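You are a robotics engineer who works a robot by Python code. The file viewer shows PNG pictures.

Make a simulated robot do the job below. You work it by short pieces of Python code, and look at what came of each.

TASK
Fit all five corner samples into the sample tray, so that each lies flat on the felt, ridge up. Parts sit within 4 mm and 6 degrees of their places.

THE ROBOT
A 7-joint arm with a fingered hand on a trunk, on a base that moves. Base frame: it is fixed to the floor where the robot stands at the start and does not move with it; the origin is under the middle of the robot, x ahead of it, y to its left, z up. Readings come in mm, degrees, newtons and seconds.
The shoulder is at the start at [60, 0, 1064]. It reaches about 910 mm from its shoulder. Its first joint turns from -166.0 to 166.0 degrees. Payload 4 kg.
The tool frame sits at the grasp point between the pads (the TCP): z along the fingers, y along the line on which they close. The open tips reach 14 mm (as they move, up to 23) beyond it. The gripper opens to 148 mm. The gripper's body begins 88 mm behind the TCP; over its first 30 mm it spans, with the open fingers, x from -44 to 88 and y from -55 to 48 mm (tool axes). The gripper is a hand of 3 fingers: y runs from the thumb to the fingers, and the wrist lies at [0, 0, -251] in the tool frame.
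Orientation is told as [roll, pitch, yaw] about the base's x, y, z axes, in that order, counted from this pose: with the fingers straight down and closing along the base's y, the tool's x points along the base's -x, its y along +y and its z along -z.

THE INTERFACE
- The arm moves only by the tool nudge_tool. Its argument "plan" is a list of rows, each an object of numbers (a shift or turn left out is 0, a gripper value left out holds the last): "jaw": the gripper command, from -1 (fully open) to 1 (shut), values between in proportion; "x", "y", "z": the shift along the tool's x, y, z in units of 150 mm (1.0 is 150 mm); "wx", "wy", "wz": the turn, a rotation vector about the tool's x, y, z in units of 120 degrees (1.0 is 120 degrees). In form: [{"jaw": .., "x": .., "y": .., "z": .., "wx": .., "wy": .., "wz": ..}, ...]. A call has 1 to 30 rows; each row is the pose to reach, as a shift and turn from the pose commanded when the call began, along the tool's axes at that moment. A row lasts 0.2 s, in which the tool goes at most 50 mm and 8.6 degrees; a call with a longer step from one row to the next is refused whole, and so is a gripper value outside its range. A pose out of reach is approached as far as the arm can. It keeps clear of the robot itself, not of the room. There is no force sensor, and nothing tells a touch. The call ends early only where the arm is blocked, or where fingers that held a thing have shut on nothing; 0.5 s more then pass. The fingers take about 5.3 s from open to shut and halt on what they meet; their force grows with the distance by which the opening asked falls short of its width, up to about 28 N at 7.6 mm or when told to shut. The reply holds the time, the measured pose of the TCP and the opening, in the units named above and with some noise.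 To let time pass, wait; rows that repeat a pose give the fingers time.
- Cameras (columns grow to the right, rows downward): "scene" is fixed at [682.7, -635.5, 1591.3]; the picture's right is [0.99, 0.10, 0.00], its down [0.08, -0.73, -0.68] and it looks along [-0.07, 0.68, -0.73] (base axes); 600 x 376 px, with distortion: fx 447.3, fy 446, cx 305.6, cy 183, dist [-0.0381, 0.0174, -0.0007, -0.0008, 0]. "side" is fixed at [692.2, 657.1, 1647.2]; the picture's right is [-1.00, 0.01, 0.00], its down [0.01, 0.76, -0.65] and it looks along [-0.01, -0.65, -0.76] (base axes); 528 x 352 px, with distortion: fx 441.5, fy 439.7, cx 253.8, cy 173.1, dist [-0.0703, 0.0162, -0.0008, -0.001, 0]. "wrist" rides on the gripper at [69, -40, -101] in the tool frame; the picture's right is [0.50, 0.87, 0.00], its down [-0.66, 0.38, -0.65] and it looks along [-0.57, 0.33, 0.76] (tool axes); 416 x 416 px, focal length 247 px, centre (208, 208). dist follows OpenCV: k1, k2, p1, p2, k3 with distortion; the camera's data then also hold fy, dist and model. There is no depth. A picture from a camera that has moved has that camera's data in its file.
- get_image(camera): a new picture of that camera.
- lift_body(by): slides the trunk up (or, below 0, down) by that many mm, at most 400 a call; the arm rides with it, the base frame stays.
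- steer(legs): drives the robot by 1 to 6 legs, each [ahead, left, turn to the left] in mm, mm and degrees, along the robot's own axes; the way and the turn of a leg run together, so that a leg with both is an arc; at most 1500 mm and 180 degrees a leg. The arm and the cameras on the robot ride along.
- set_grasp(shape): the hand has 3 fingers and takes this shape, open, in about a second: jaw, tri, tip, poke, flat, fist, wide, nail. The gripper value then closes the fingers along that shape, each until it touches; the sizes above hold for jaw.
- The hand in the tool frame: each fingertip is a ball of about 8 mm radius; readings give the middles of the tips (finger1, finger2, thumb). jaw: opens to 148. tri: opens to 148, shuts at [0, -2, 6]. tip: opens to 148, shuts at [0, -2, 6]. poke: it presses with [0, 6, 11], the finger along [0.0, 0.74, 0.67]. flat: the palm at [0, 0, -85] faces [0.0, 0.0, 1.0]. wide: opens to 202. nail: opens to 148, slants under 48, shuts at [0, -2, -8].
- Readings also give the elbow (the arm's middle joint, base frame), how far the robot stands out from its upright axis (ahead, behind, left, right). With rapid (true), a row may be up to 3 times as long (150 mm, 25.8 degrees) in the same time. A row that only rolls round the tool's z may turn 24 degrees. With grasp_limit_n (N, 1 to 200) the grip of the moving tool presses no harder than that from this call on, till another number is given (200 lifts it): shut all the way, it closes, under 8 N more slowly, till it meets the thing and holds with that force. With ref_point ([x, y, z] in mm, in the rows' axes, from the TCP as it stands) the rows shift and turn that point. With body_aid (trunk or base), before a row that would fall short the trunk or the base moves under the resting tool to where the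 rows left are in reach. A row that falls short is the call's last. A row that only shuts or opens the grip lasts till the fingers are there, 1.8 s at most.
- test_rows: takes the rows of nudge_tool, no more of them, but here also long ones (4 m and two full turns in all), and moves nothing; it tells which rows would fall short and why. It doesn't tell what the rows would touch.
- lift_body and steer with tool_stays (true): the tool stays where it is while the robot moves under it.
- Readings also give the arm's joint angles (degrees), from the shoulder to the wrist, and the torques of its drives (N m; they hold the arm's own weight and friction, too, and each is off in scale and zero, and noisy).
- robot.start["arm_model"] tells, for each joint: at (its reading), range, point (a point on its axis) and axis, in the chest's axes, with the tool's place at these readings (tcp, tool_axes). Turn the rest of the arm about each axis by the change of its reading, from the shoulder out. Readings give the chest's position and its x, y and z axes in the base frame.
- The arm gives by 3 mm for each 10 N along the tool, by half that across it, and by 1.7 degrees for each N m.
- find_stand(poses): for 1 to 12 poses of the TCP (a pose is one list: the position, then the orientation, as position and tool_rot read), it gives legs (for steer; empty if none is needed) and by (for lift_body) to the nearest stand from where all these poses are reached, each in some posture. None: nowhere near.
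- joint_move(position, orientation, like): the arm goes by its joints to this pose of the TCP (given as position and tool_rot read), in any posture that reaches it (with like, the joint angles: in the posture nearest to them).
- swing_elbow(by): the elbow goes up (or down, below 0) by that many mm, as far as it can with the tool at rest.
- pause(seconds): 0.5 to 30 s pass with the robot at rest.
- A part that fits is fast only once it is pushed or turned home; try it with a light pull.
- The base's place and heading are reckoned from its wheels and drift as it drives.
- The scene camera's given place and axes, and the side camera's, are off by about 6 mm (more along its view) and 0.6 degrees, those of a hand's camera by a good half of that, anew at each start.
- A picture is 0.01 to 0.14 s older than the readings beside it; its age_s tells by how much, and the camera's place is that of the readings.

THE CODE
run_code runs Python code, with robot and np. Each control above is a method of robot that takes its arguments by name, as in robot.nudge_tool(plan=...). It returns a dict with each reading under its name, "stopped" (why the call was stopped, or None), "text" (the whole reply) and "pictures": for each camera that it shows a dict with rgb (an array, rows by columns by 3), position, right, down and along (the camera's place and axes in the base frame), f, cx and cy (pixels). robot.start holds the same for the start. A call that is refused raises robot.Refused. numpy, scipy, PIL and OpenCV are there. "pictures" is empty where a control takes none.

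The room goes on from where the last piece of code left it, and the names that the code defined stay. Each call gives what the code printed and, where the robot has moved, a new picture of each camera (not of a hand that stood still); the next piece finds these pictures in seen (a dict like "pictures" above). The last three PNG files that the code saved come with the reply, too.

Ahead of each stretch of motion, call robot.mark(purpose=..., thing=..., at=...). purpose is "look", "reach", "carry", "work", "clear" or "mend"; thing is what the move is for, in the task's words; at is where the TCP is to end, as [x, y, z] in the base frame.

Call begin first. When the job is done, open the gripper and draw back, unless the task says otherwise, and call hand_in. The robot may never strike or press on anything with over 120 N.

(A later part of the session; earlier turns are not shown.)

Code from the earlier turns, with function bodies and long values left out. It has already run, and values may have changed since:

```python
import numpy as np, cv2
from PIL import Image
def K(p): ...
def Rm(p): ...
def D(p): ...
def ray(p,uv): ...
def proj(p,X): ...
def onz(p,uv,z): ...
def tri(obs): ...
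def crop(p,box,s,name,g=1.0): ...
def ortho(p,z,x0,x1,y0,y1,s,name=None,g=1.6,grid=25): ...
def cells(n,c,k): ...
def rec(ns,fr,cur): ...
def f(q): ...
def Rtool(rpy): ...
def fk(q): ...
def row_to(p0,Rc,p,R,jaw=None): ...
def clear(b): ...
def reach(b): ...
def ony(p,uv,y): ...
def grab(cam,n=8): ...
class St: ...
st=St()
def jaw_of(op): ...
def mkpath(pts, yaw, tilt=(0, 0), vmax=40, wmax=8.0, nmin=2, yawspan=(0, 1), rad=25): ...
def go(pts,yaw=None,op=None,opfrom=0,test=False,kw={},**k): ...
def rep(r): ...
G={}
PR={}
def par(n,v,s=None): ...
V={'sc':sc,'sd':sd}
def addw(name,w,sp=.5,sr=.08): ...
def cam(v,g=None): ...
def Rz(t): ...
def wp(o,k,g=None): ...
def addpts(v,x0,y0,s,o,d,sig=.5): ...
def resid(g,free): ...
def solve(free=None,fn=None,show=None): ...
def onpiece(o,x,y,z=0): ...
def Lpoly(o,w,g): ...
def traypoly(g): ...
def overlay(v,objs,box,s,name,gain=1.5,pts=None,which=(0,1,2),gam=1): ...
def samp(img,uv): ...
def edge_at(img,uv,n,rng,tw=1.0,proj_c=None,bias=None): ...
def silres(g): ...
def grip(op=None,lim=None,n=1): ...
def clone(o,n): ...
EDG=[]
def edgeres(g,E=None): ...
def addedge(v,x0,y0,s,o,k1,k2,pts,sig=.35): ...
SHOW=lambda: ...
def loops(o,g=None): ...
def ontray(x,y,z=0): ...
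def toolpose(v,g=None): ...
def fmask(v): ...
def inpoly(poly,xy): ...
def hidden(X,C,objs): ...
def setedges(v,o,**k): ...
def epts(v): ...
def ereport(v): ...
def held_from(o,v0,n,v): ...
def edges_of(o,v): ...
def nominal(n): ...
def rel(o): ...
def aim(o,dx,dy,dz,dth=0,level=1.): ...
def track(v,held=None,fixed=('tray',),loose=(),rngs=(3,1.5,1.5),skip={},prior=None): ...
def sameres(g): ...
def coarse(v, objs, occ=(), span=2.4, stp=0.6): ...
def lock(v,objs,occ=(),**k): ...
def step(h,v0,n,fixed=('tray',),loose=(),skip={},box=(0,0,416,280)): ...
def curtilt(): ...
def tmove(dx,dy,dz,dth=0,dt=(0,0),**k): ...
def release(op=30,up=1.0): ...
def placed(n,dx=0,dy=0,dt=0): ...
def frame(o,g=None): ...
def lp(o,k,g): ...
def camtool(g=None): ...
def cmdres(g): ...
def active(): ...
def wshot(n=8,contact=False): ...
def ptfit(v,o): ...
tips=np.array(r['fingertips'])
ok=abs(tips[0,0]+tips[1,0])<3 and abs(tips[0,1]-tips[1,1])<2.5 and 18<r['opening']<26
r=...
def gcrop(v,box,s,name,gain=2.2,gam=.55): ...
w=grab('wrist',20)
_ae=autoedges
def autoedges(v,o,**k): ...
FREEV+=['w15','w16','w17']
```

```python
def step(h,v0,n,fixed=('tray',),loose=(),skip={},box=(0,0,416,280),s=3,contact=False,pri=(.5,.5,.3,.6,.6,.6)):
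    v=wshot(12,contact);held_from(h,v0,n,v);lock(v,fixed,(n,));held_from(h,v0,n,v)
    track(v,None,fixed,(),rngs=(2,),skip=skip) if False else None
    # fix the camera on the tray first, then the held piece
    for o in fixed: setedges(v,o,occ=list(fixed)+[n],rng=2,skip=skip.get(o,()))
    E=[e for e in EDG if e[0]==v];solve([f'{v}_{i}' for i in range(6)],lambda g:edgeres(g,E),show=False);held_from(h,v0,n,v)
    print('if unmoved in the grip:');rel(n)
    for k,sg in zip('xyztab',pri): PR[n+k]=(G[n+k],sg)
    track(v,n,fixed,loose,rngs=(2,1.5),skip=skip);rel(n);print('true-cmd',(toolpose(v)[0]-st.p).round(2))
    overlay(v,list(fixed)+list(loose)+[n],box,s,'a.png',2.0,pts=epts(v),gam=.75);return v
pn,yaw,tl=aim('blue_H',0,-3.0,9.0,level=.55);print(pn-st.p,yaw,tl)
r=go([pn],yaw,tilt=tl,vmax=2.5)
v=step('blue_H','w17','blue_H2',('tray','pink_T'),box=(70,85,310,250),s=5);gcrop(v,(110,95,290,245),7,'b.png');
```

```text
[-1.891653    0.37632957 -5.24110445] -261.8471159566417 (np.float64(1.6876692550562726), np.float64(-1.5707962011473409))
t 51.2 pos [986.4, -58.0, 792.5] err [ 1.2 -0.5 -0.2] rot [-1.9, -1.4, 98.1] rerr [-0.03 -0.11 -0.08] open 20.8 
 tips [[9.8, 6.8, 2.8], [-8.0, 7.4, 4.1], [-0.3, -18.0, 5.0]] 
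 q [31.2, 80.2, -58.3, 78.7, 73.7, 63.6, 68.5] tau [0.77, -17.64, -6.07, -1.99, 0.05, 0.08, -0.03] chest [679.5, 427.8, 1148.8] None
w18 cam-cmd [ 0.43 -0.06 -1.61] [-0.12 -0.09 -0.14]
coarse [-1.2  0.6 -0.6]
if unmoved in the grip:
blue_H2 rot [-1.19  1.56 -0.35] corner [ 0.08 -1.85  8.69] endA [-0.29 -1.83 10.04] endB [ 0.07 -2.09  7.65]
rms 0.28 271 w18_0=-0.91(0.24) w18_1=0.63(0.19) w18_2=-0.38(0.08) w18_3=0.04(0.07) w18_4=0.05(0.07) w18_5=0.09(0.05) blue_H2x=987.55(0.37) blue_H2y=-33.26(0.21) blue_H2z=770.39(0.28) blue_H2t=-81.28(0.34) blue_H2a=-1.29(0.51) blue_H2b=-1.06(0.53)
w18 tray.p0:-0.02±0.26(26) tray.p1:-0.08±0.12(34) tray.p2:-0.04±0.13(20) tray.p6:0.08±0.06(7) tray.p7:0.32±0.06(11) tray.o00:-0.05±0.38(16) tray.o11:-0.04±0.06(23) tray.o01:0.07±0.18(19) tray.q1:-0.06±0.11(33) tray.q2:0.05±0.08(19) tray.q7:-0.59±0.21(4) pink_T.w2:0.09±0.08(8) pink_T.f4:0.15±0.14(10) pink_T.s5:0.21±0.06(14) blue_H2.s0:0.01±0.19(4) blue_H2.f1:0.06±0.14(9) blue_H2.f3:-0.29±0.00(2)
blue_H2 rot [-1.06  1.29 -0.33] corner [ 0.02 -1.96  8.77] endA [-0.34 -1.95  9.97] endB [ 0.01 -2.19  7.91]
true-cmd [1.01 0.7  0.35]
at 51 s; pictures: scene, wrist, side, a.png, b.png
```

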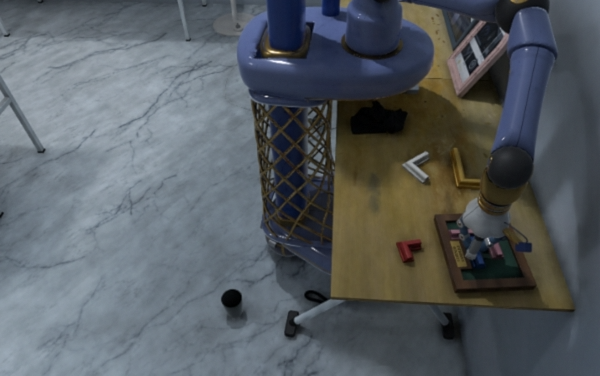

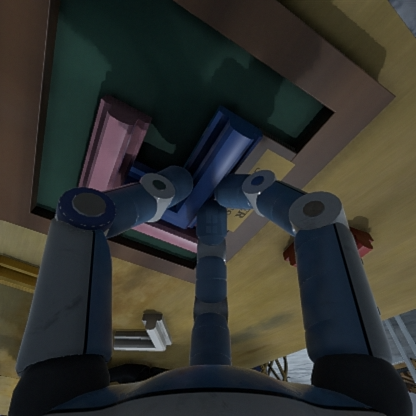

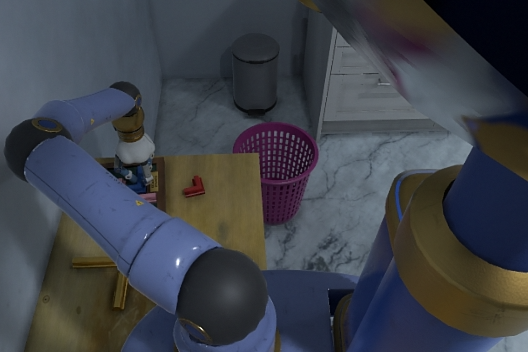

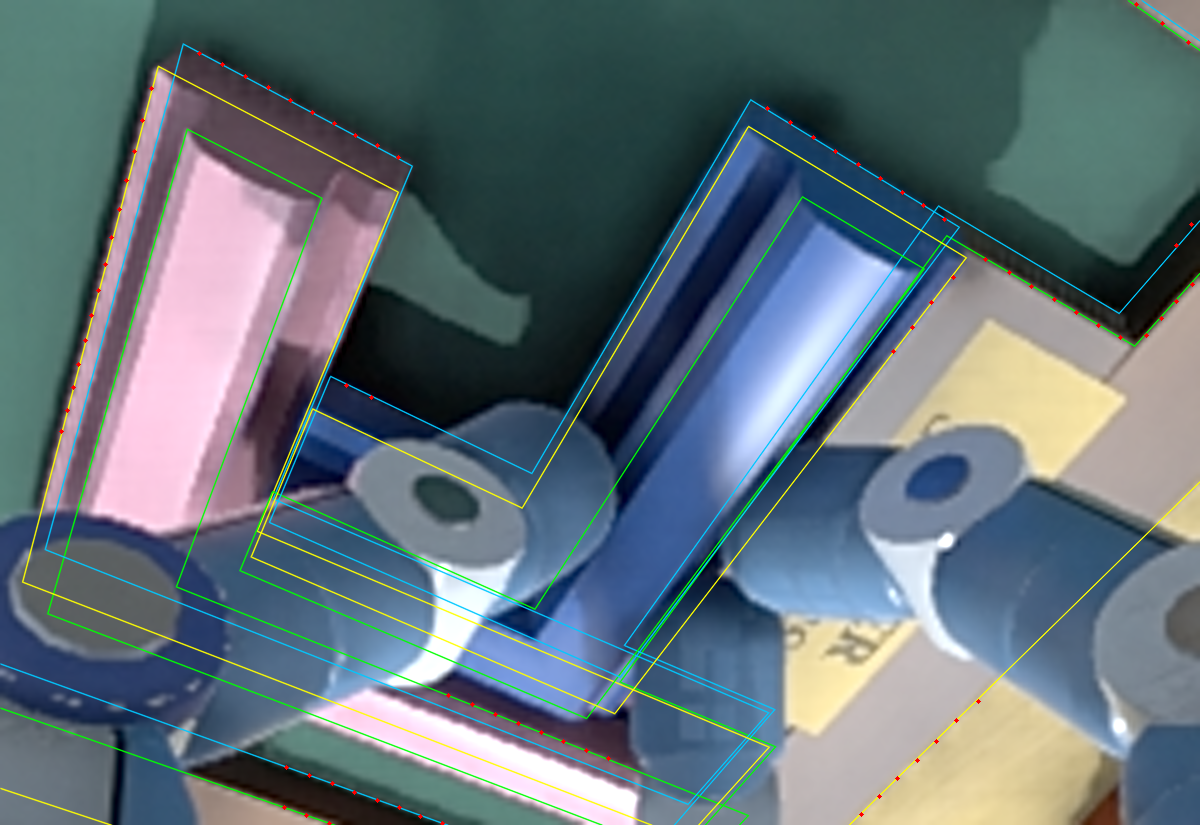

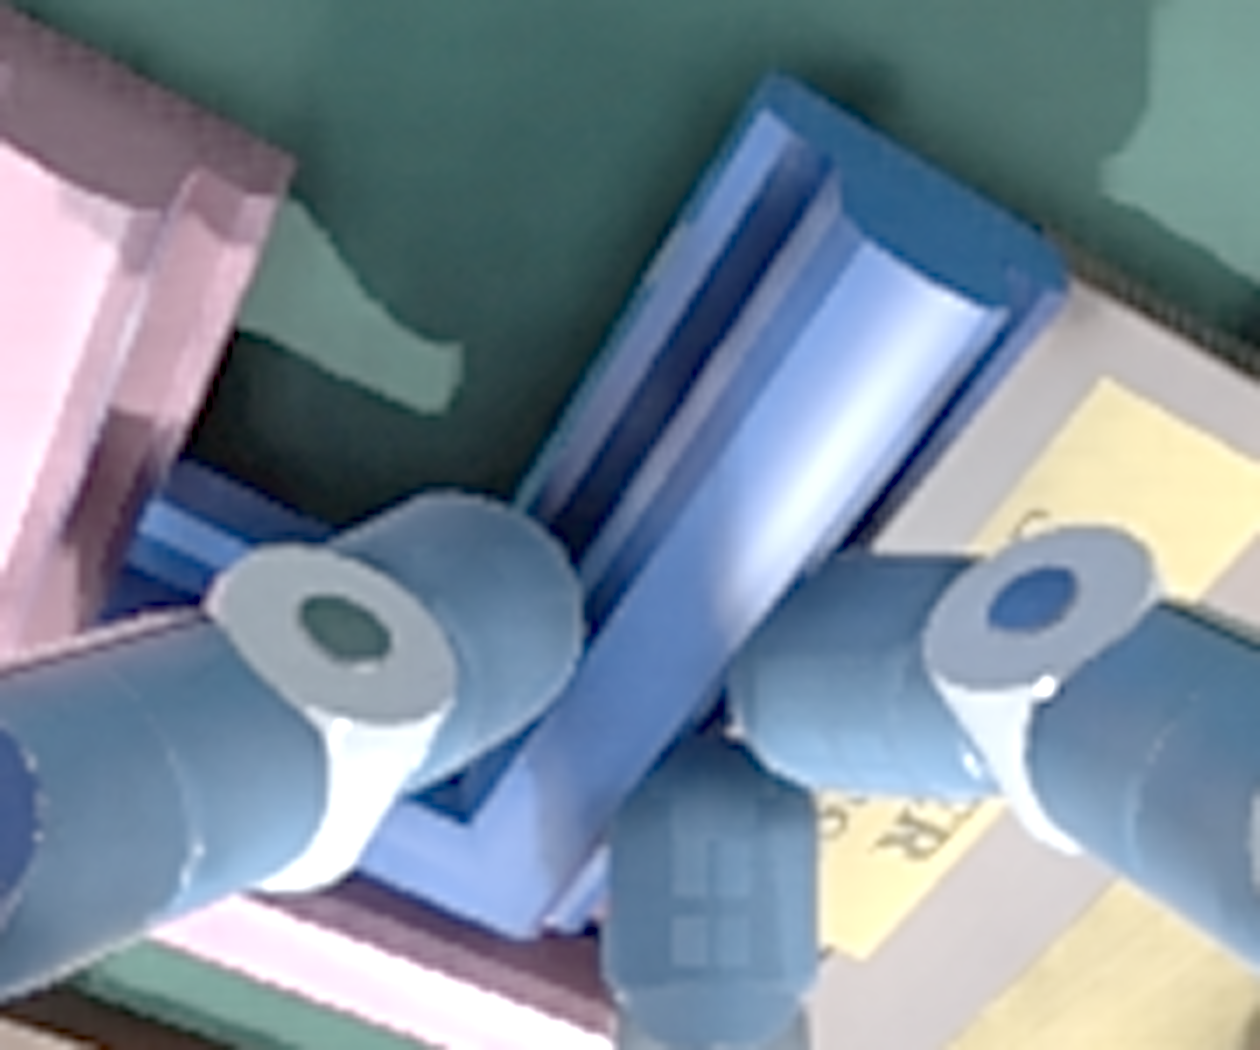

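```python
pn,yaw,tl=aim('blue_H2',.25,-1.8,1.9,level=.7);print(pn-st.p,yaw,tl)
r=go([pn],yaw,tilt=tl,vmax=2.)
v=step('blue_H2','w18','blue_H3',('tray','pink_T'),box=(70,85,310,250),s=5);gcrop(v,(110,95,290,245),7,'b.png');
```

```text
[ 0.04600071 -0.15371048 -7.4570685 ] -261.5165243936608 (np.float64(2.572136176894243), np.float64(-2.3333163818509663))
t 52.4 pos [984.8, -56.1, 783.7] err [-0.4  1.5 -1.5] rot [-3.0, -2.3, 98.6] rerr [ 0.15 -0.29  0.05] open 20.8 
 tips [[9.8, 6.8, 2.8], [-8.0, 7.4, 4.1], [-0.3, -18.0, 5.0]] 
 q [32.3, 81.3, -58.3, 77.3, 74.7, 64.9, 67.6] tau [0.69, -18.57, -5.91, -1.79, 0.13, 0.16, -0.04] chest [678.3, 428.3, 1147.9] None
w19 cam-cmd [ 0.09 -0.3  -0.51] [ 0.06 -0.14  0.08]
coarse [-0.6  0.  -0.6]
if unmoved in the grip:
blue_H3 rot [-0.11  0.27  0.23] corner [-0.44 -2.03  1.33] endA [-0.18 -2.02  1.45] endB [-0.44 -1.87  1.14]
rms 0.32 279 w19_0=-0.20(0.22) w19_1=-0.15(0.17) w19_2=-0.50(0.08) w19_3=0.05(0.06) w19_4=0.08(0.07) w19_5=0.12(0.05) blue_H3x=987.09(0.36) blue_H3y=-33.31(0.21) blue_H3z=762.99(0.28) blue_H3t=-80.69(0.34) blue_H3a=-0.15(0.51) blue_H3b=-0.10(0.53)
w19 tray.p0:-0.11±0.29(26) tray.p1:-0.17±0.13(33) tray.p2:-0.06±0.14(20) tray.p5:-0.40±0.00(3) tray.p6:0.01±0.10(9) tray.p7:0.41±0.09(11) tray.o00:-0.03±0.43(17) tray.o11:0.00±0.12(24) tray.o01:0.08±0.12(19) tray.q1:-0.14±0.13(33) tray.q2:0.00±0.17(20) tray.q7:-0.27±0.29(4) pink_T.w2:0.12±0.06(10) pink_T.f4:0.14±0.16(10) pink_T.s5:0.46±0.13(13) blue_H3.s0:-0.00±0.07(4) blue_H3.f1:0.01±0.32(9) blue_H3.f3:-0.14±0.15(2)
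blue_H3 rot [-0.1   0.15  0.25] corner [-0.45 -1.94  1.38] endA [-0.16 -1.94  1.48] endB [-0.45 -1.77  1.27]
true-cmd [ 0.43  0.28 -0.12]
at 52 s; pictures: scene, wrist, side, a.png, b.png
```

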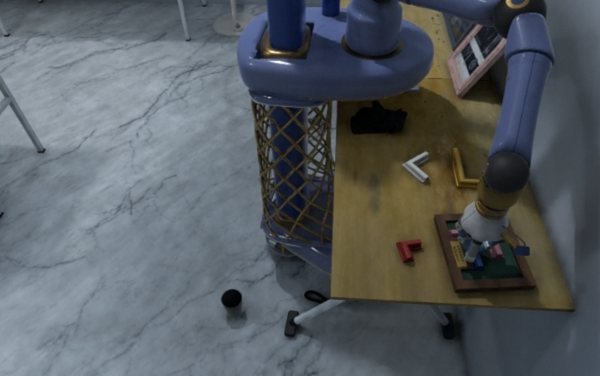

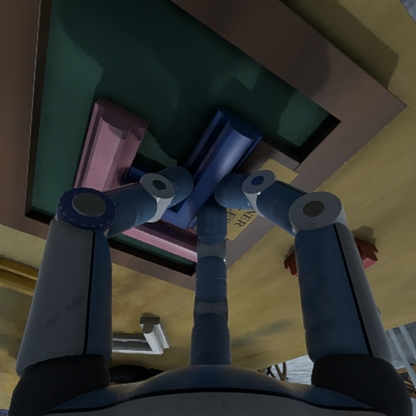

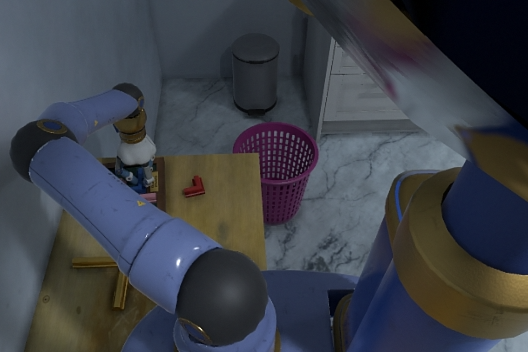

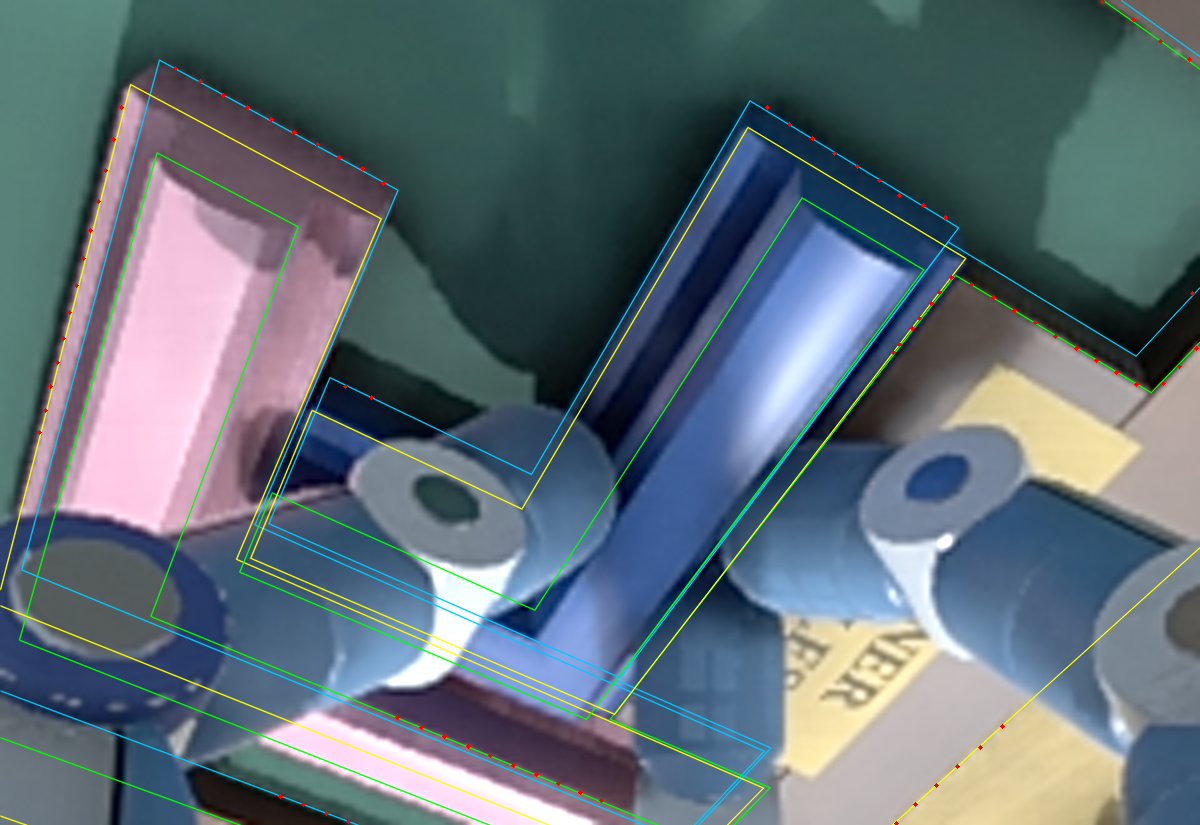

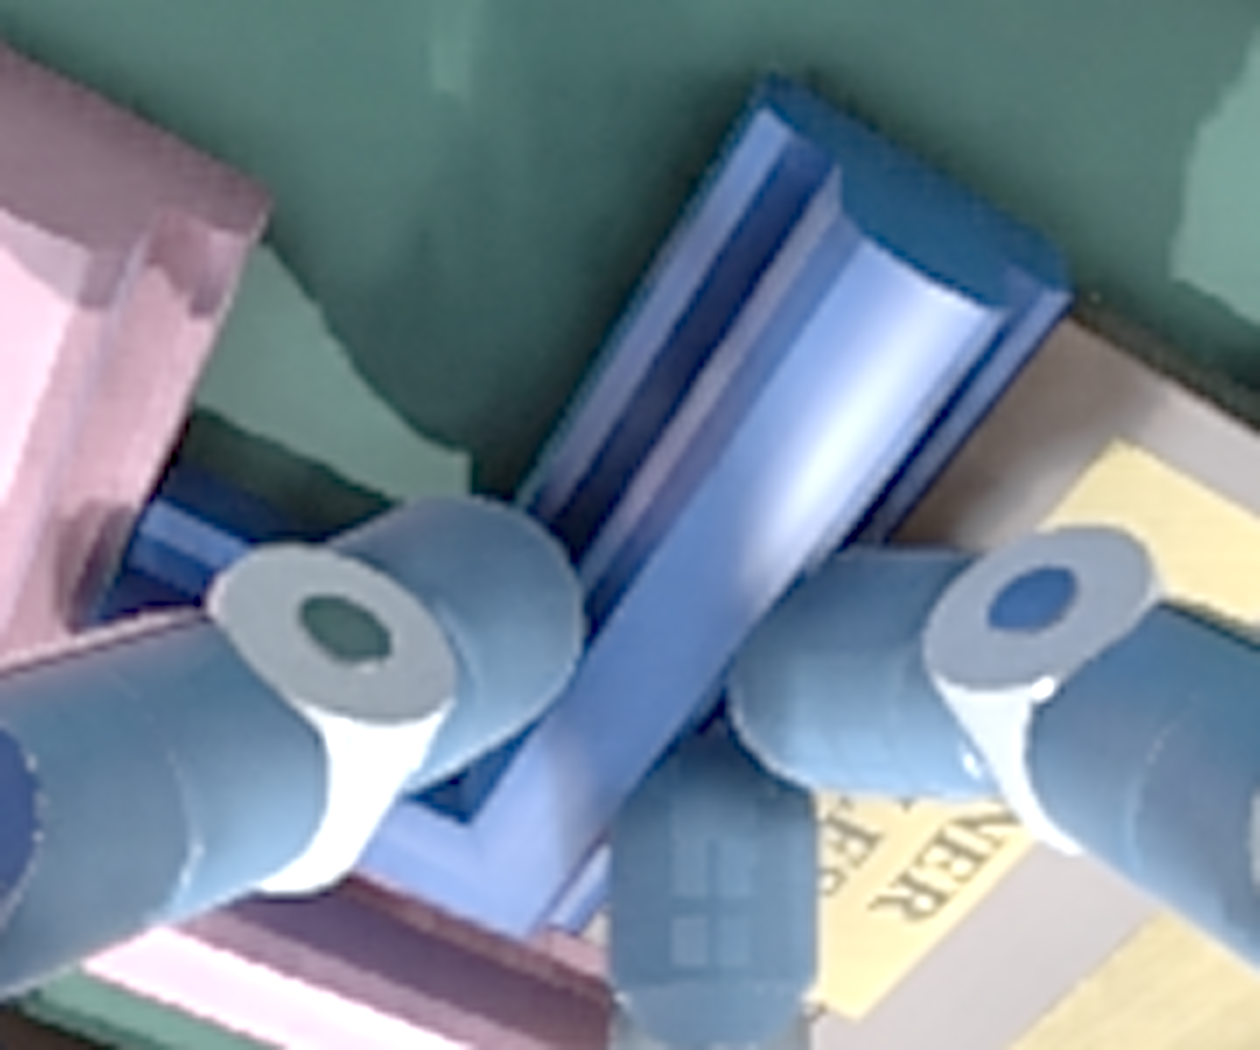

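```python
r=tmove(-.15,1.9,-.15,-.2)
v=step('blue_H3','w19','blue_H4',('tray','pink_T'),box=(70,85,310,250),s=5);gcrop(v,(110,95,290,245),7,'b.png');
```

```text
t 53.3 pos [984.7, -55.6, 785.8] err [-0.1  0.2  0.7] rot [-3.0, -2.3, 98.6] rerr [ 0.14 -0.3   0.25] open 20.8 
 tips [[9.8, 6.8, 2.8], [-8.0, 7.4, 4.1], [-0.3, -18.0, 5.0]] 
 q [32.1, 81.1, -58.2, 78.0, 74.8, 64.7, 67.2] tau [-0.01, -18.55, -6.4, -1.17, 0.03, 0.06, -0.07] chest [678.4, 428.5, 1147.9] None
w20 cam-cmd [-0.23 -0.69  0.36] [ 0.04 -0.23  0.29]
coarse [-0.6  0.   0. ]
if unmoved in the grip:
blue_H4 rot [-0.11  0.13  0.26] corner [-0.91  0.04  1.68] endA [-0.62  0.04  1.8 ] endB [-0.91  0.22  1.59]
rms 0.32 272 w20_0=-0.25(0.22) w20_1=-0.03(0.18) w20_2=0.16(0.08) w20_3=0.09(0.06) w20_4=0.07(0.07) w20_5=0.08(0.05) blue_H4x=986.25(0.36) blue_H4y=-31.45(0.21) blue_H4z=763.32(0.28) blue_H4t=-80.81(0.34) blue_H4a=-0.06(0.51) blue_H4b=-0.10(0.53)
w20 tray.p0:-0.02±0.24(25) tray.p1:-0.15±0.16(33) tray.p2:-0.09±0.14(21) tray.p6:-0.01±0.06(9) tray.p7:0.31±0.08(12) tray.o00:-0.03±0.42(16) tray.o11:-0.05±0.12(23) tray.o01:-0.06±0.18(19) tray.q1:-0.15±0.15(33) tray.q2:0.01±0.11(20) tray.q7:0.35±0.95(2) pink_T.w2:0.11±0.11(9) pink_T.f4:-0.00±0.20(10) pink_T.s5:0.58±0.14(13) blue_H4.s0:0.01±0.08(4) blue_H4.f1:0.02±0.17(9) blue_H4.f3:-0.10±0.20(2)
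blue_H4 rot [-0.1   0.06  0.14] corner [-0.98  0.02  1.71] endA [-0.82  0.02  1.82] endB [-0.98  0.12  1.67]
true-cmd [0.09 0.33 0.3 ]
at 53 s; pictures: scene, wrist, side, a.png, b.png
```

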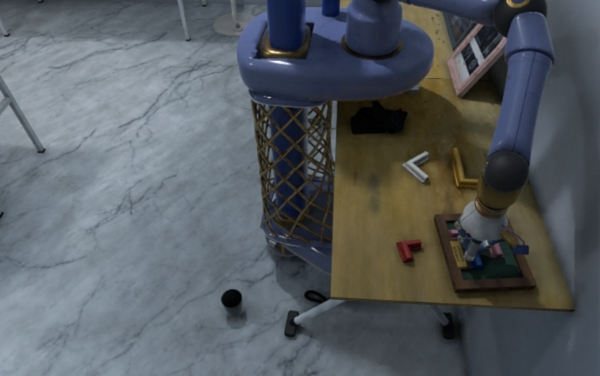

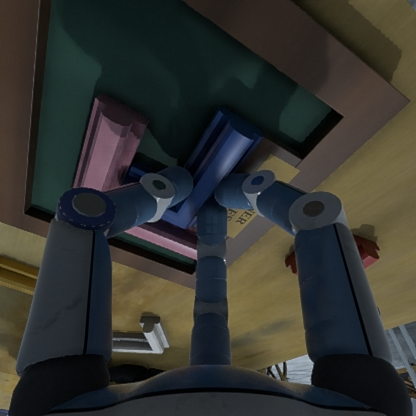

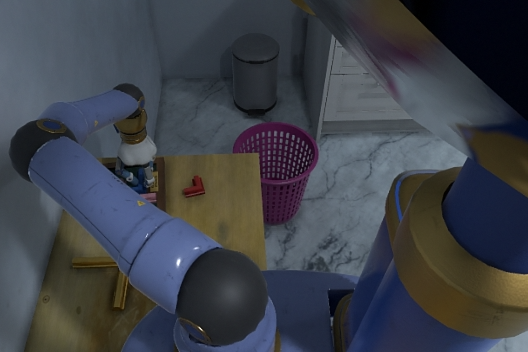

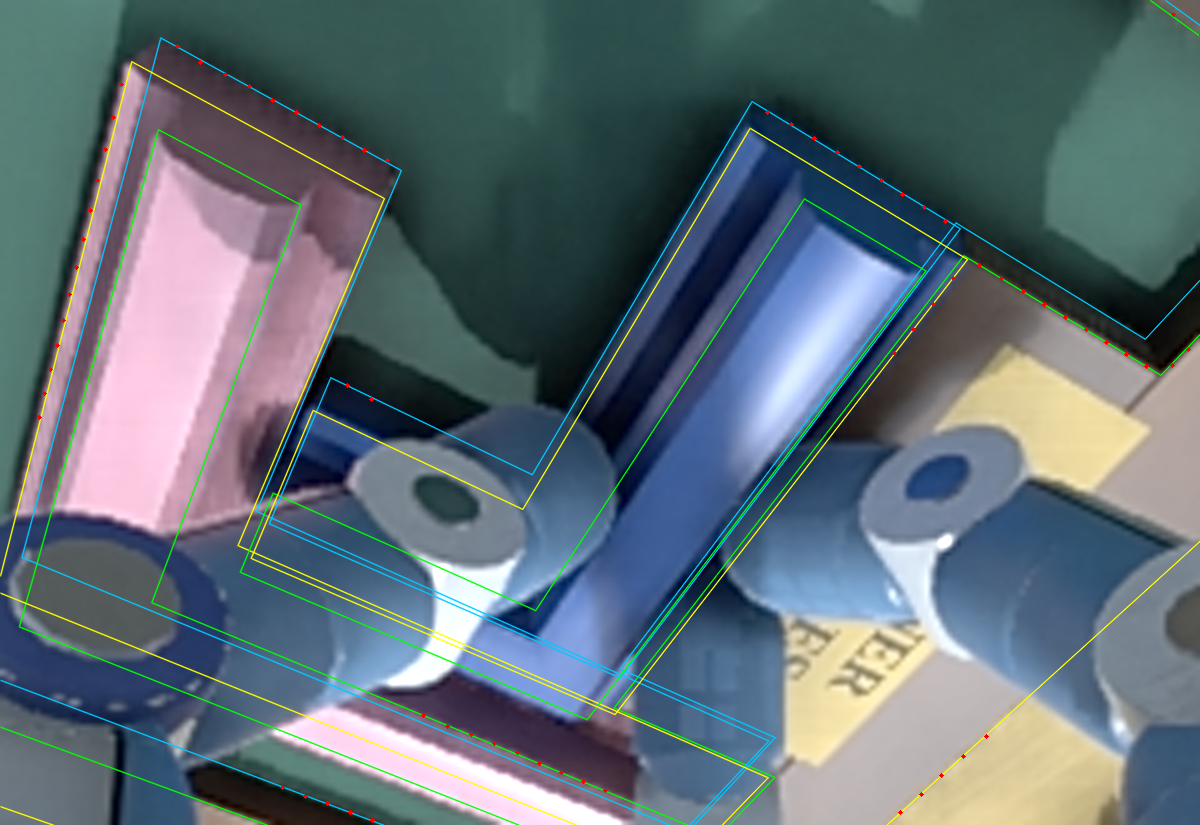

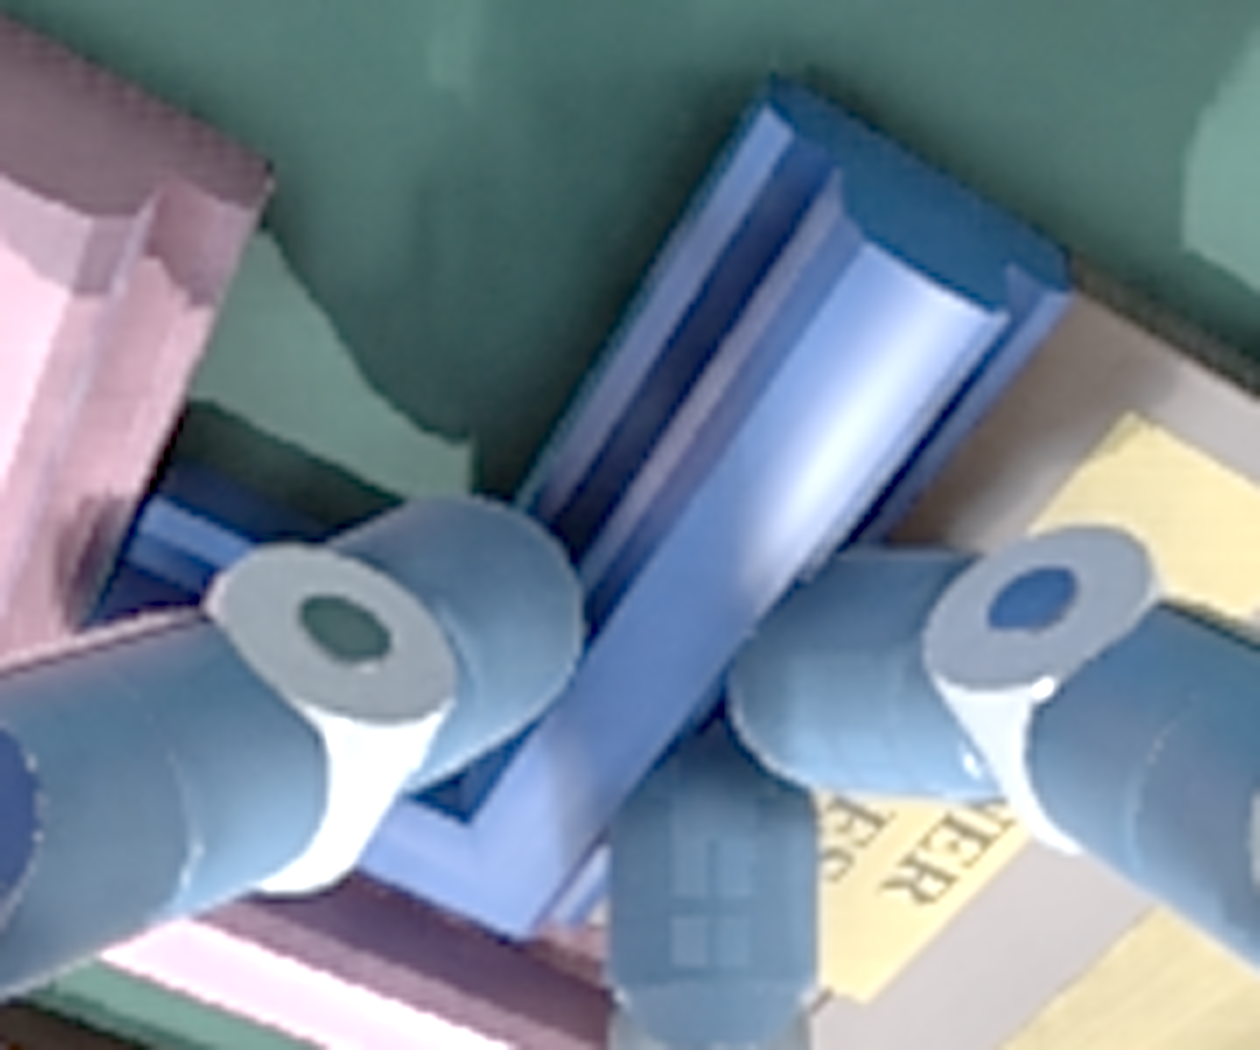

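```python
robot.mark(purpose="clear",thing="blue corner sample",at=(st.p+[0,0,38]).round().tolist())
r=release(30,.8)
r=go([st.p+[0,0,37]],vmax=14,yawspan=(.4,1))
placed('blue_T',-.8,0,.1)
for k in 'xyt': par('pink_T2'+k,G['pink_T'+k],.5)
v=wshot(14);lock(v,['tray','pink_T2','blue_T']);track(v,None,('tray',),('pink_T2','blue_T'),rngs=(2,1.5));rel('pink_T2');rel('blue_T')
overlay(v,['tray','pink_T2','blue_T'],(60,40,310,220),5,'a.png',2.0,pts=epts(v),gam=.75);gcrop(v,(95,55,275,205),7,'b.png');
print('table far edge',onz(cam('w1'),[(0,78),(121,129),(200,163),(262,190)],G['zt']).round(),onz(cam('w2'),[(277,252),(340,190)],G['zt']).round(),onz(cam('sc'),[(575,310)],G['zt']).round())
```

```text
t 55.1 pos [985.7, -55.9, 786.1] err [ 0.9 -0.1  0.2] rot [-2.8, -2.2, 98.2] rerr [ 0.01 -0.12 -0.14] open 31.4 
 tips [[18.6, 11.4, 5.1], [-18.7, 11.0, 6.6], [0.2, -23.6, 4.2]] 
 q [32.0, 81.0, -58.2, 78.0, 74.8, 64.7, 67.8] tau [0.05, -16.71, -5.02, -1.85, 0.19, 0.08, -0.07] chest [678.4, 428.6, 1147.9] None
t 56.4 pos [986.0, -52.9, 823.4] err [1.2 2.9 0.5] rot [-0.1, -0.2, 98.0] rerr [ 0.21 -0.07 -0.28] open 31.3 
 tips [[20.0, 11.6, 6.3], [-19.3, 12.6, 5.9], [0.2, -23.6, 4.2]] 
 q [28.1, 77.3, -61.1, 81.9, 71.7, 64.2, 69.2] tau [0.55, -17.14, -7.02, -1.69, -0.05, 0.01, 0.02] chest [678.4, 428.6, 1147.9] None
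w21 cam-cmd [ 1.21  0.5  -0.59] [ 0.02 -0.08 -0.26]
coarse [-1.2  0.   0. ]
rms 0.38 319 w21_0=-0.94(0.30) w21_1=-0.12(0.25) w21_2=0.04(0.11) w21_3=0.01(0.07) w21_4=0.02(0.08) w21_5=-0.01(0.07) pink_T2x=91.64(0.17) pink_T2y=115.59(0.15) pink_T2t=179.62(0.16) blue_Tx=38.31(0.19) blue_Ty=90.62(0.13) blue_Tt=269.85(0.24)
w21 tray.p0:-0.03±0.20(24) tray.p1:0.19±0.10(31) tray.p2:-0.00±0.05(12) tray.p4:0.70±0.00(6) tray.p5:0.41±0.11(20) tray.p6:0.09±0.11(7) tray.p7:0.07±0.05(9) tray.o00:-0.04±0.30(15) tray.o10:0.00±0.23(28) tray.o11:0.06±0.18(22) tray.o01:-0.03±0.26(20) tray.q2:0.08±0.10(10) tray.q7:-0.35±0.15(2) pink_T2.s2:-0.10±0.49(7) pink_T2.w2:0.11±0.05(5) pink_T2.f4:0.02±0.15(9) pink_T2.s5:0.04±0.09(19) blue_T.s0:0.02±0.04(20) blue_T.f1:-0.20±0.13(6) blue_T.f2:0.32±0.12(15) blue_T.s2:-1.27±0.10(3) blue_T.f3:-0.11±0.13(7) blue_T.s3:0.28±0.11(7) blue_T.w3:0.16±0.06(3)
pink_T2 rot [ 0.    0.   -0.38] corner [ 0.79 -1.13  0.98] endA [ 0.79 -0.53  0.98] endB [ 0.36 -1.13  0.98]
blue_T rot [ 0.    0.   -0.15] corner [-0.82 -0.23  0.98] endA [-0.99 -0.23  0.98] endB [-0.82 -0.33  0.98]
table far edge [[1190.  -97.  750.]
 [1174.  135.  750.]
 [1163.  326.  750.]
 [1154.  508.  750.]] [[1190. -154.  750.]
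 [1181.   51.  750.]] [[1191. -162.  750.]]
at 56 s; pictures: scene, wrist, side, a.png, b.png
```

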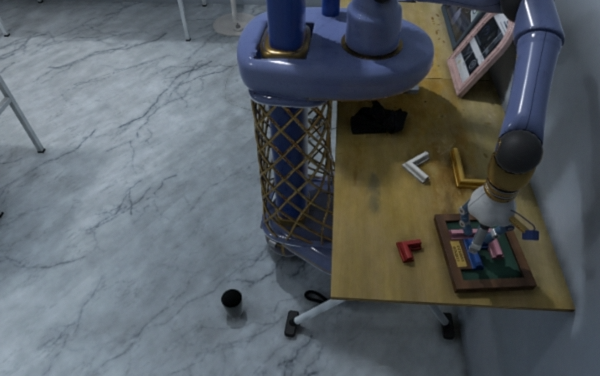

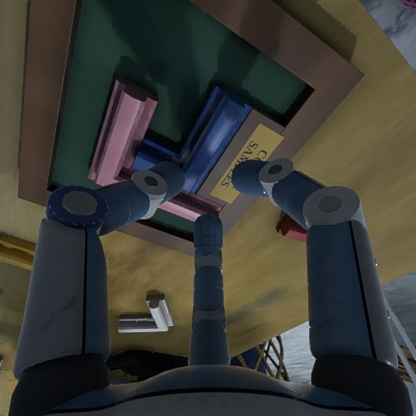

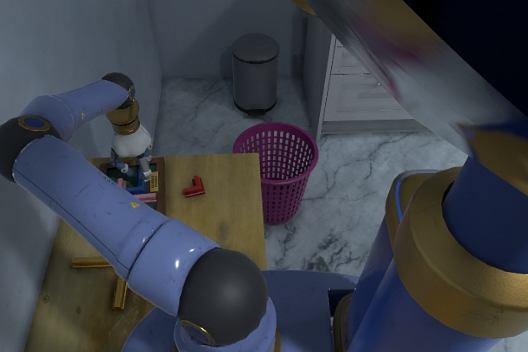

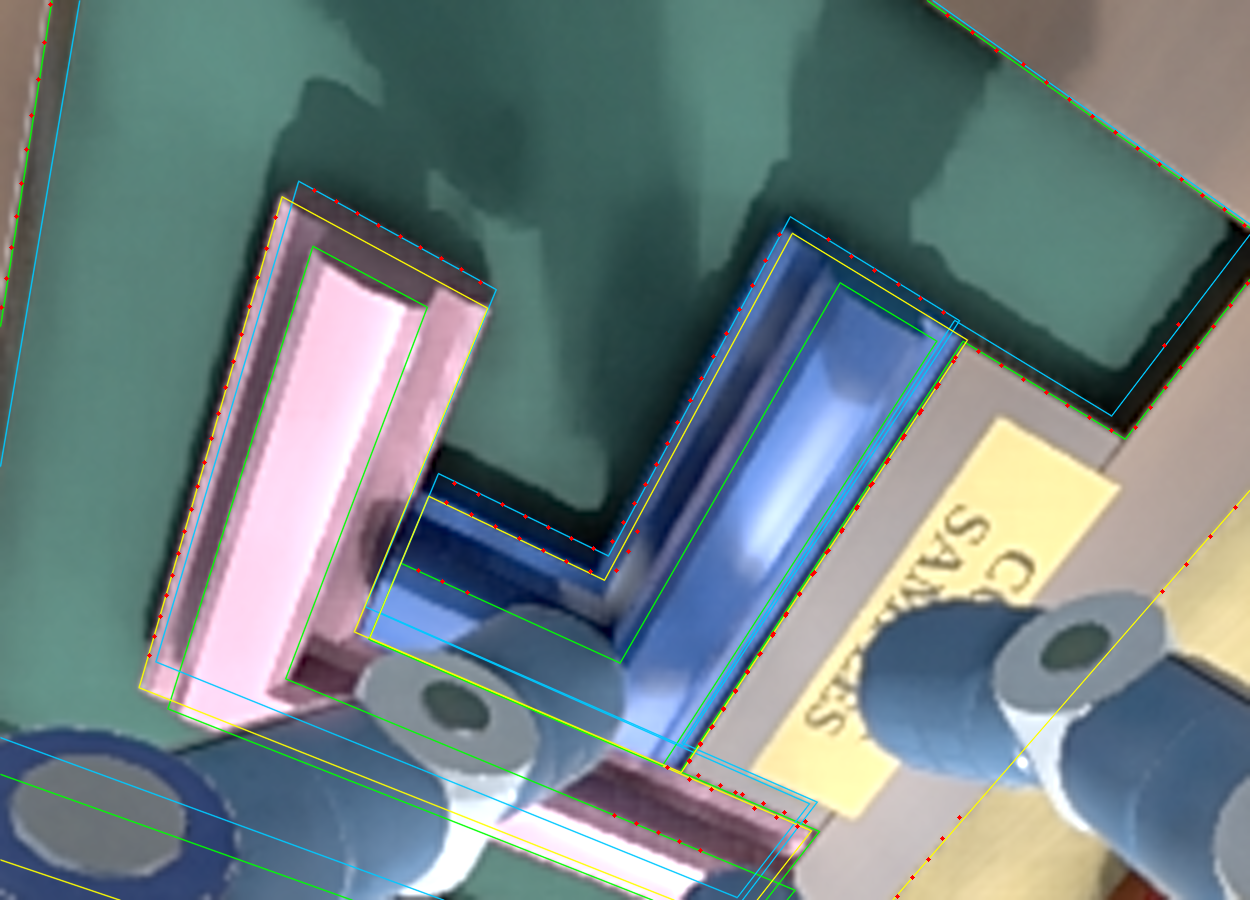

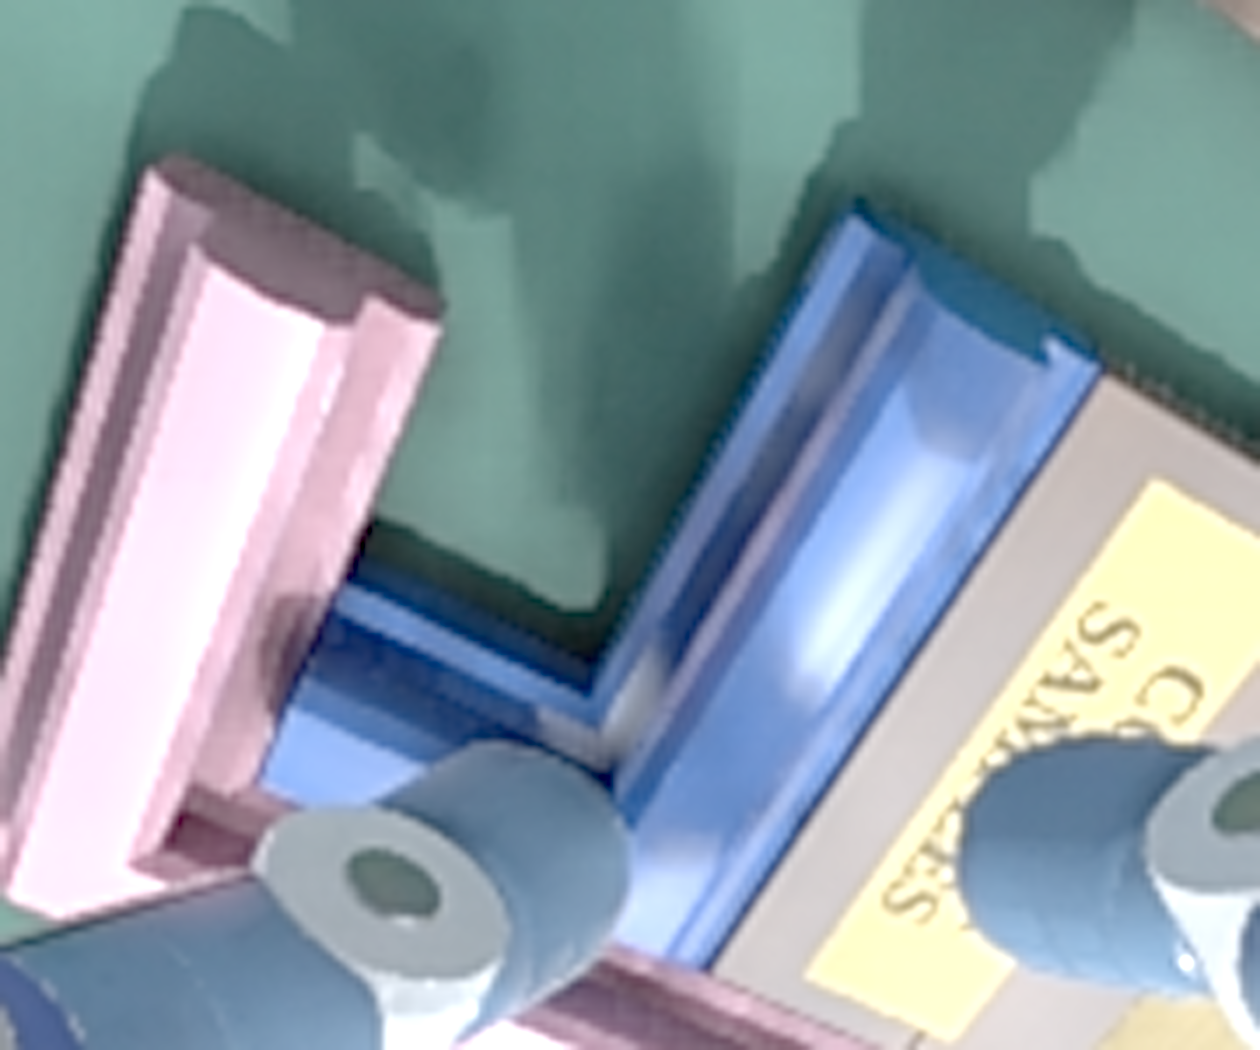

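```python
gp=onpiece('red',2.26,2.26,21.9);yaw=G['redt']+135-720;print(gp,yaw)
xy,th=nominal('red');tp=ontray(xy[0]+2.26,xy[1]+2.26,16)
print(robot.test_rows(plan=[row_to(st.p,st.R,gp+[0,0,45],Rtool([0,0,yaw])),row_to(st.p,st.R,gp,Rtool([0,0,yaw])),row_to(st.p,st.R,tp+[0,0,40],Rtool([0,0,144])),row_to(st.p,st.R,tp,Rtool([0,0,144]))])['text'])
robot.mark(purpose="reach",thing="red corner sample",at=gp.round().tolist())
r=go([gp+[0,0,42]],yaw,op=46,vmax=30);print(r['elbow'])
v=wshot(10);overlay(v,['red'],(120,60,300,200),6,'a.png',2.2,which=(0,2));gcrop(v,(140,75,280,190),8,'b.png',2.2,.7);
```

```text
[845.07751807 -48.26281081 772.15181528] -298.09871606793234
every row is in reach
fingertips at the last pose, as now bent (base frame): [[1062.0, -119.0, 780.0], [1029.0, -95.0, 780.0], [1066.0, -79.0, 781.0]]
t 58.3 pos [845.7, -45.0, 813.1] err [ 0.6  3.3 -1.1] rot [-0.4, 0.0, 61.8] rerr [-0.19 -0.35 -0.1 ] open 47.6 
 tips [[27.2, 14.6, 6.4], [-27.1, 15.3, 5.9], [-0.1, -30.5, 5.8]] 
 q [35.3, 77.0, -63.2, 97.3, 79.5, 62.4, 81.0] tau [0.44, -16.53, -7.14, -0.58, -0.01, -0.06, -0.1] chest [678.5, 427.8, 1148.4] None
[988.1, 208.2, 1210.7]
w22 cam-cmd [ 0.24  2.29 -2.57] [-0.09 -0.35 -0.06]
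at 58 s; pictures: scene, wrist, side, a.png, b.png
```

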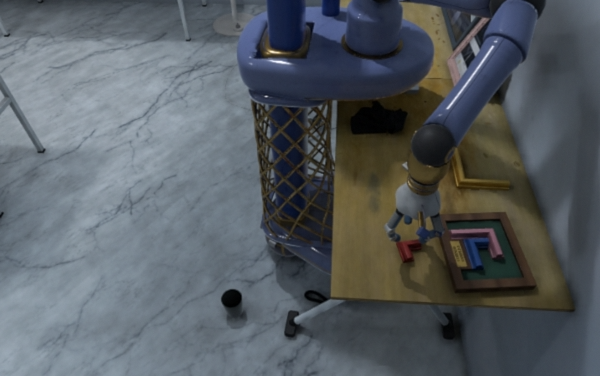

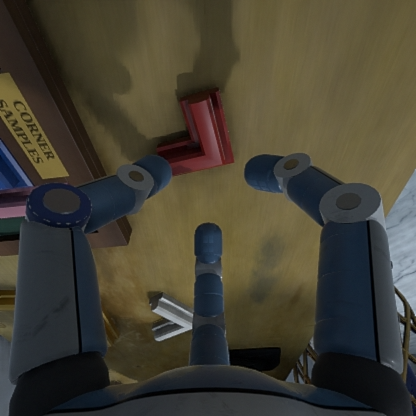

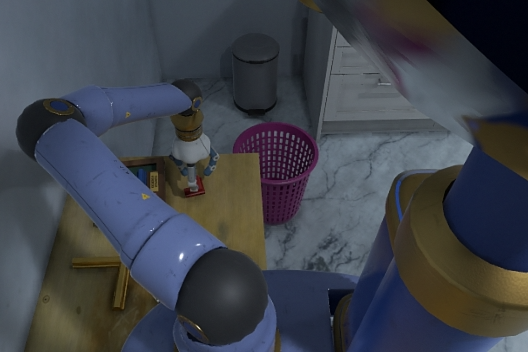

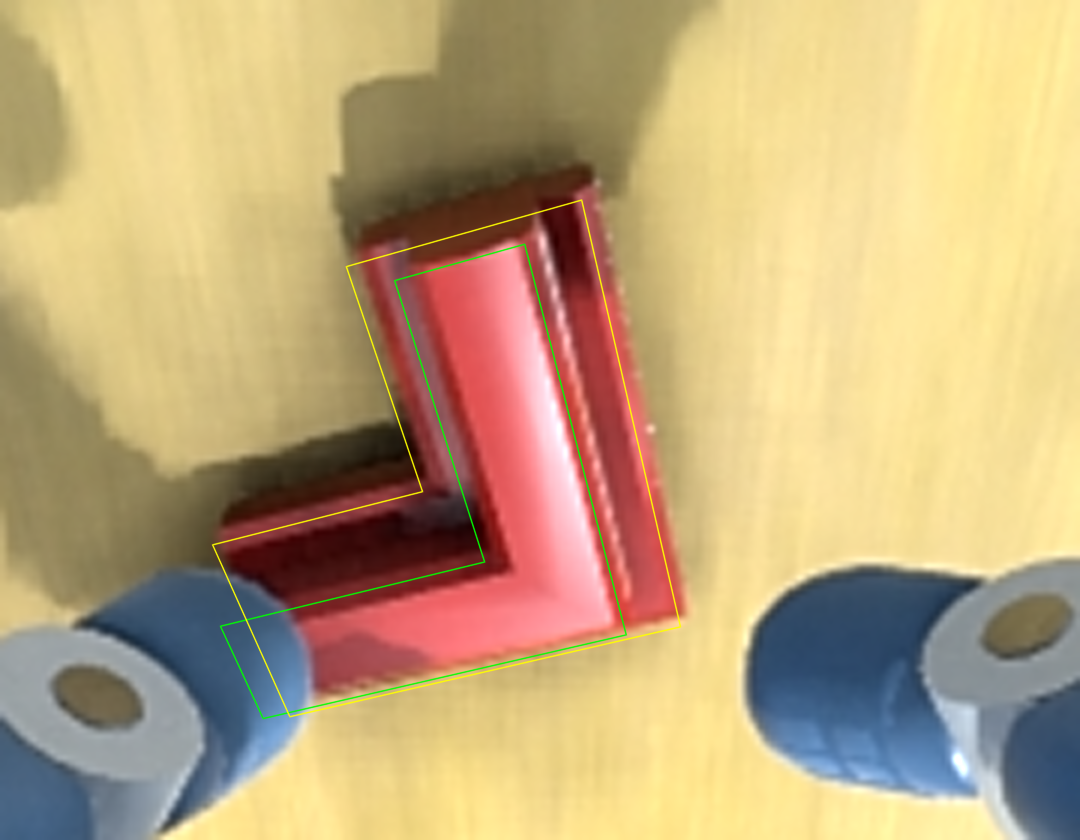

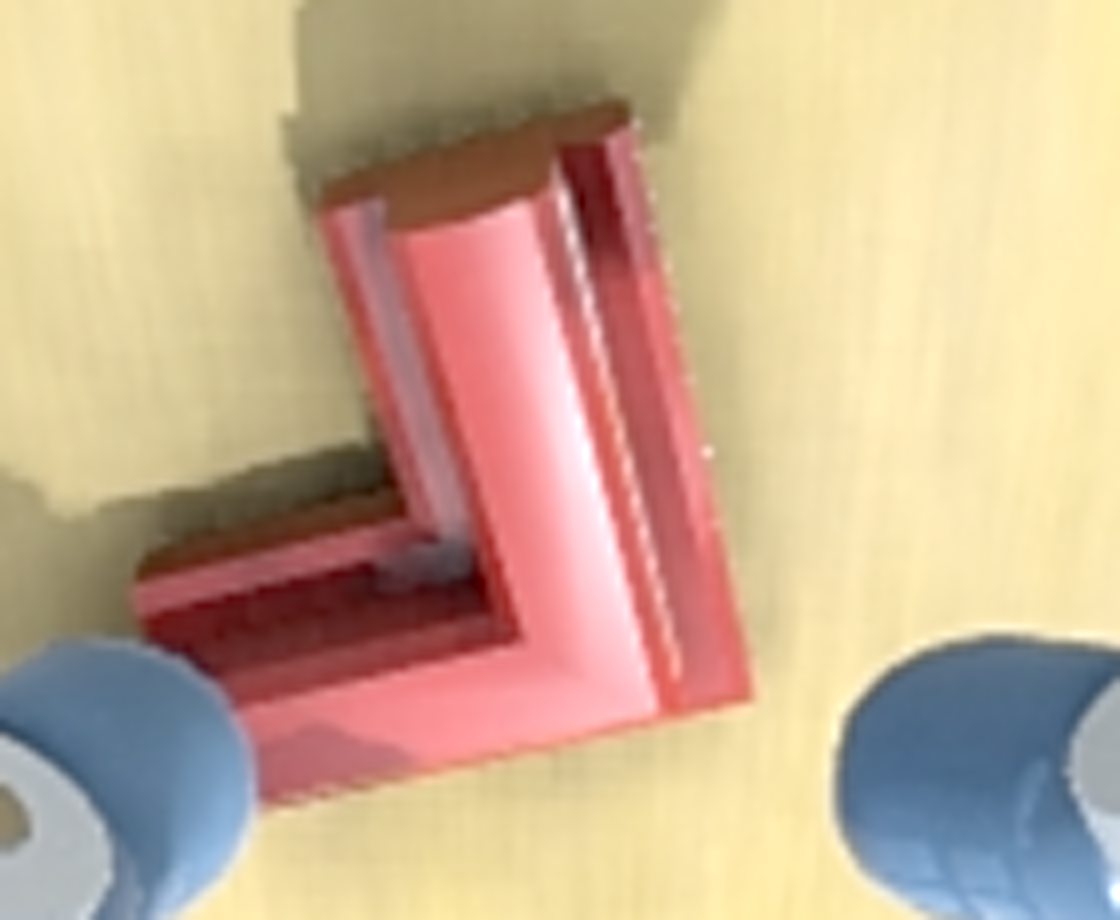

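```python
addpts('w22',140,75,8,'red',dict(s2=(319,209),s1=(637,122),s0=(754,700),s4=(130,584),s3=(406,516),w3=(489,610),f1=(626,98)),.45)
for k,s in zip('xyt',(.6,.6,2)): PR['red'+k]=(G['red'+k],s)
lock('w22',['tray','red'],span=3);track('w22',None,('tray',),('red',),rngs=(2,1.5));e=toolpose('w22')[0]-st.p;print('true-cmd',e.round(2))
overlay('w22',['tray','red'],(0,0,300,260),4,'b.png',2.0,pts=epts('w22'))
gp=onpiece('red',2.26,2.26,21.9)-e*[.6,.6,.3];yaw=G['redt']+135-720;print(gp,yaw)
r=go([gp+[0,0,20],gp],yaw,op=33,vmax=12,yawspan=(0,.5))
v=wshot();lock(v,['red']);track(v,None,('red','tray'),(),rngs=(2,1.5));print('true-cmd',(toolpose(v)[0]-st.p).round(2))
def inpiece(o,v):
    p,R=frame(o);print('TCP in piece frame',((toolpose(v)[0]-p)@R).round(2))
inpiece('red',v)
overlay(v,['red'],(90,70,330,260),5,'a.png',2.2,pts=epts(v))
```

```text
coarse [-2.4  1.2  3. ]
rms 0.7 118 w22_0=-1.76(0.35) w22_1=0.85(0.40) w22_2=1.27(0.42) w22_3=0.05(0.09) w22_4=-0.07(0.09) w22_5=0.04(0.08) redx=843.10(0.23) redy=-46.92(0.32) redt=286.37(0.21)
w22 tray.p2:0.00±0.19(3) tray.p5:-0.69±0.05(11) tray.o11:-0.17±0.15(8) tray.o01:0.76±0.14(23) tray.q2:0.12±0.23(4) red.f1:0.37±0.19(7) red.s2:0.05±0.11(8) red.f3:-0.02±0.44(7) red.s3:-0.08±0.05(7) red.w3:-0.13±0.06(6) red.s5:0.19±0.19(11)
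true-cmd [ 1.76  3.   -1.23]
[844.84597272 -50.25218717 772.52072209] -298.6310014517898
t 59.9 pos [844.4, -49.8, 771.5] err [-0.4  0.5 -1. ] rot [-0.3, 0.0, 61.3] rerr [-0.14 -0.26 -0.07] open 32.2 
 tips [[21.4, 11.7, 5.4], [-20.6, 12.7, 5.8], [0.1, -24.2, 5.4]] 
 q [37.7, 80.9, -59.6, 93.8, 82.0, 59.5, 81.5] tau [0.69, -16.16, -6.81, -0.89, 0.02, -0.06, 0.0] chest [678.4, 427.8, 1148.4] None
w23 cam-cmd [-0.42 -0.83  0.84] [-0.11 -0.3  -0.05]
coarse [-1.2  0.6  0.6]
rms 0.5 58 w23_0=-1.05(0.28) w23_1=0.56(0.23) w23_2=0.03(0.31) w23_3=0.03(0.08) w23_4=0.13(0.10) w23_5=-0.02(0.06)
w23 red.f1:0.26±0.18(9) red.s2:0.07±0.09(4) red.w3:-0.47±0.09(3) red.s5:0.15±0.05(2) tray.p2:0.02±0.14(5) tray.p4:-0.22±0.11(6) tray.o11:-0.14±0.11(7) tray.o01:0.10±0.29(10) tray.q2:0.08±0.38(6)
true-cmd [1.11 0.44 0.35]
TCP in piece frame [ 3.58  1.93 22.62]
at 60 s; pictures: scene, wrist, side, b.png, a.png
```

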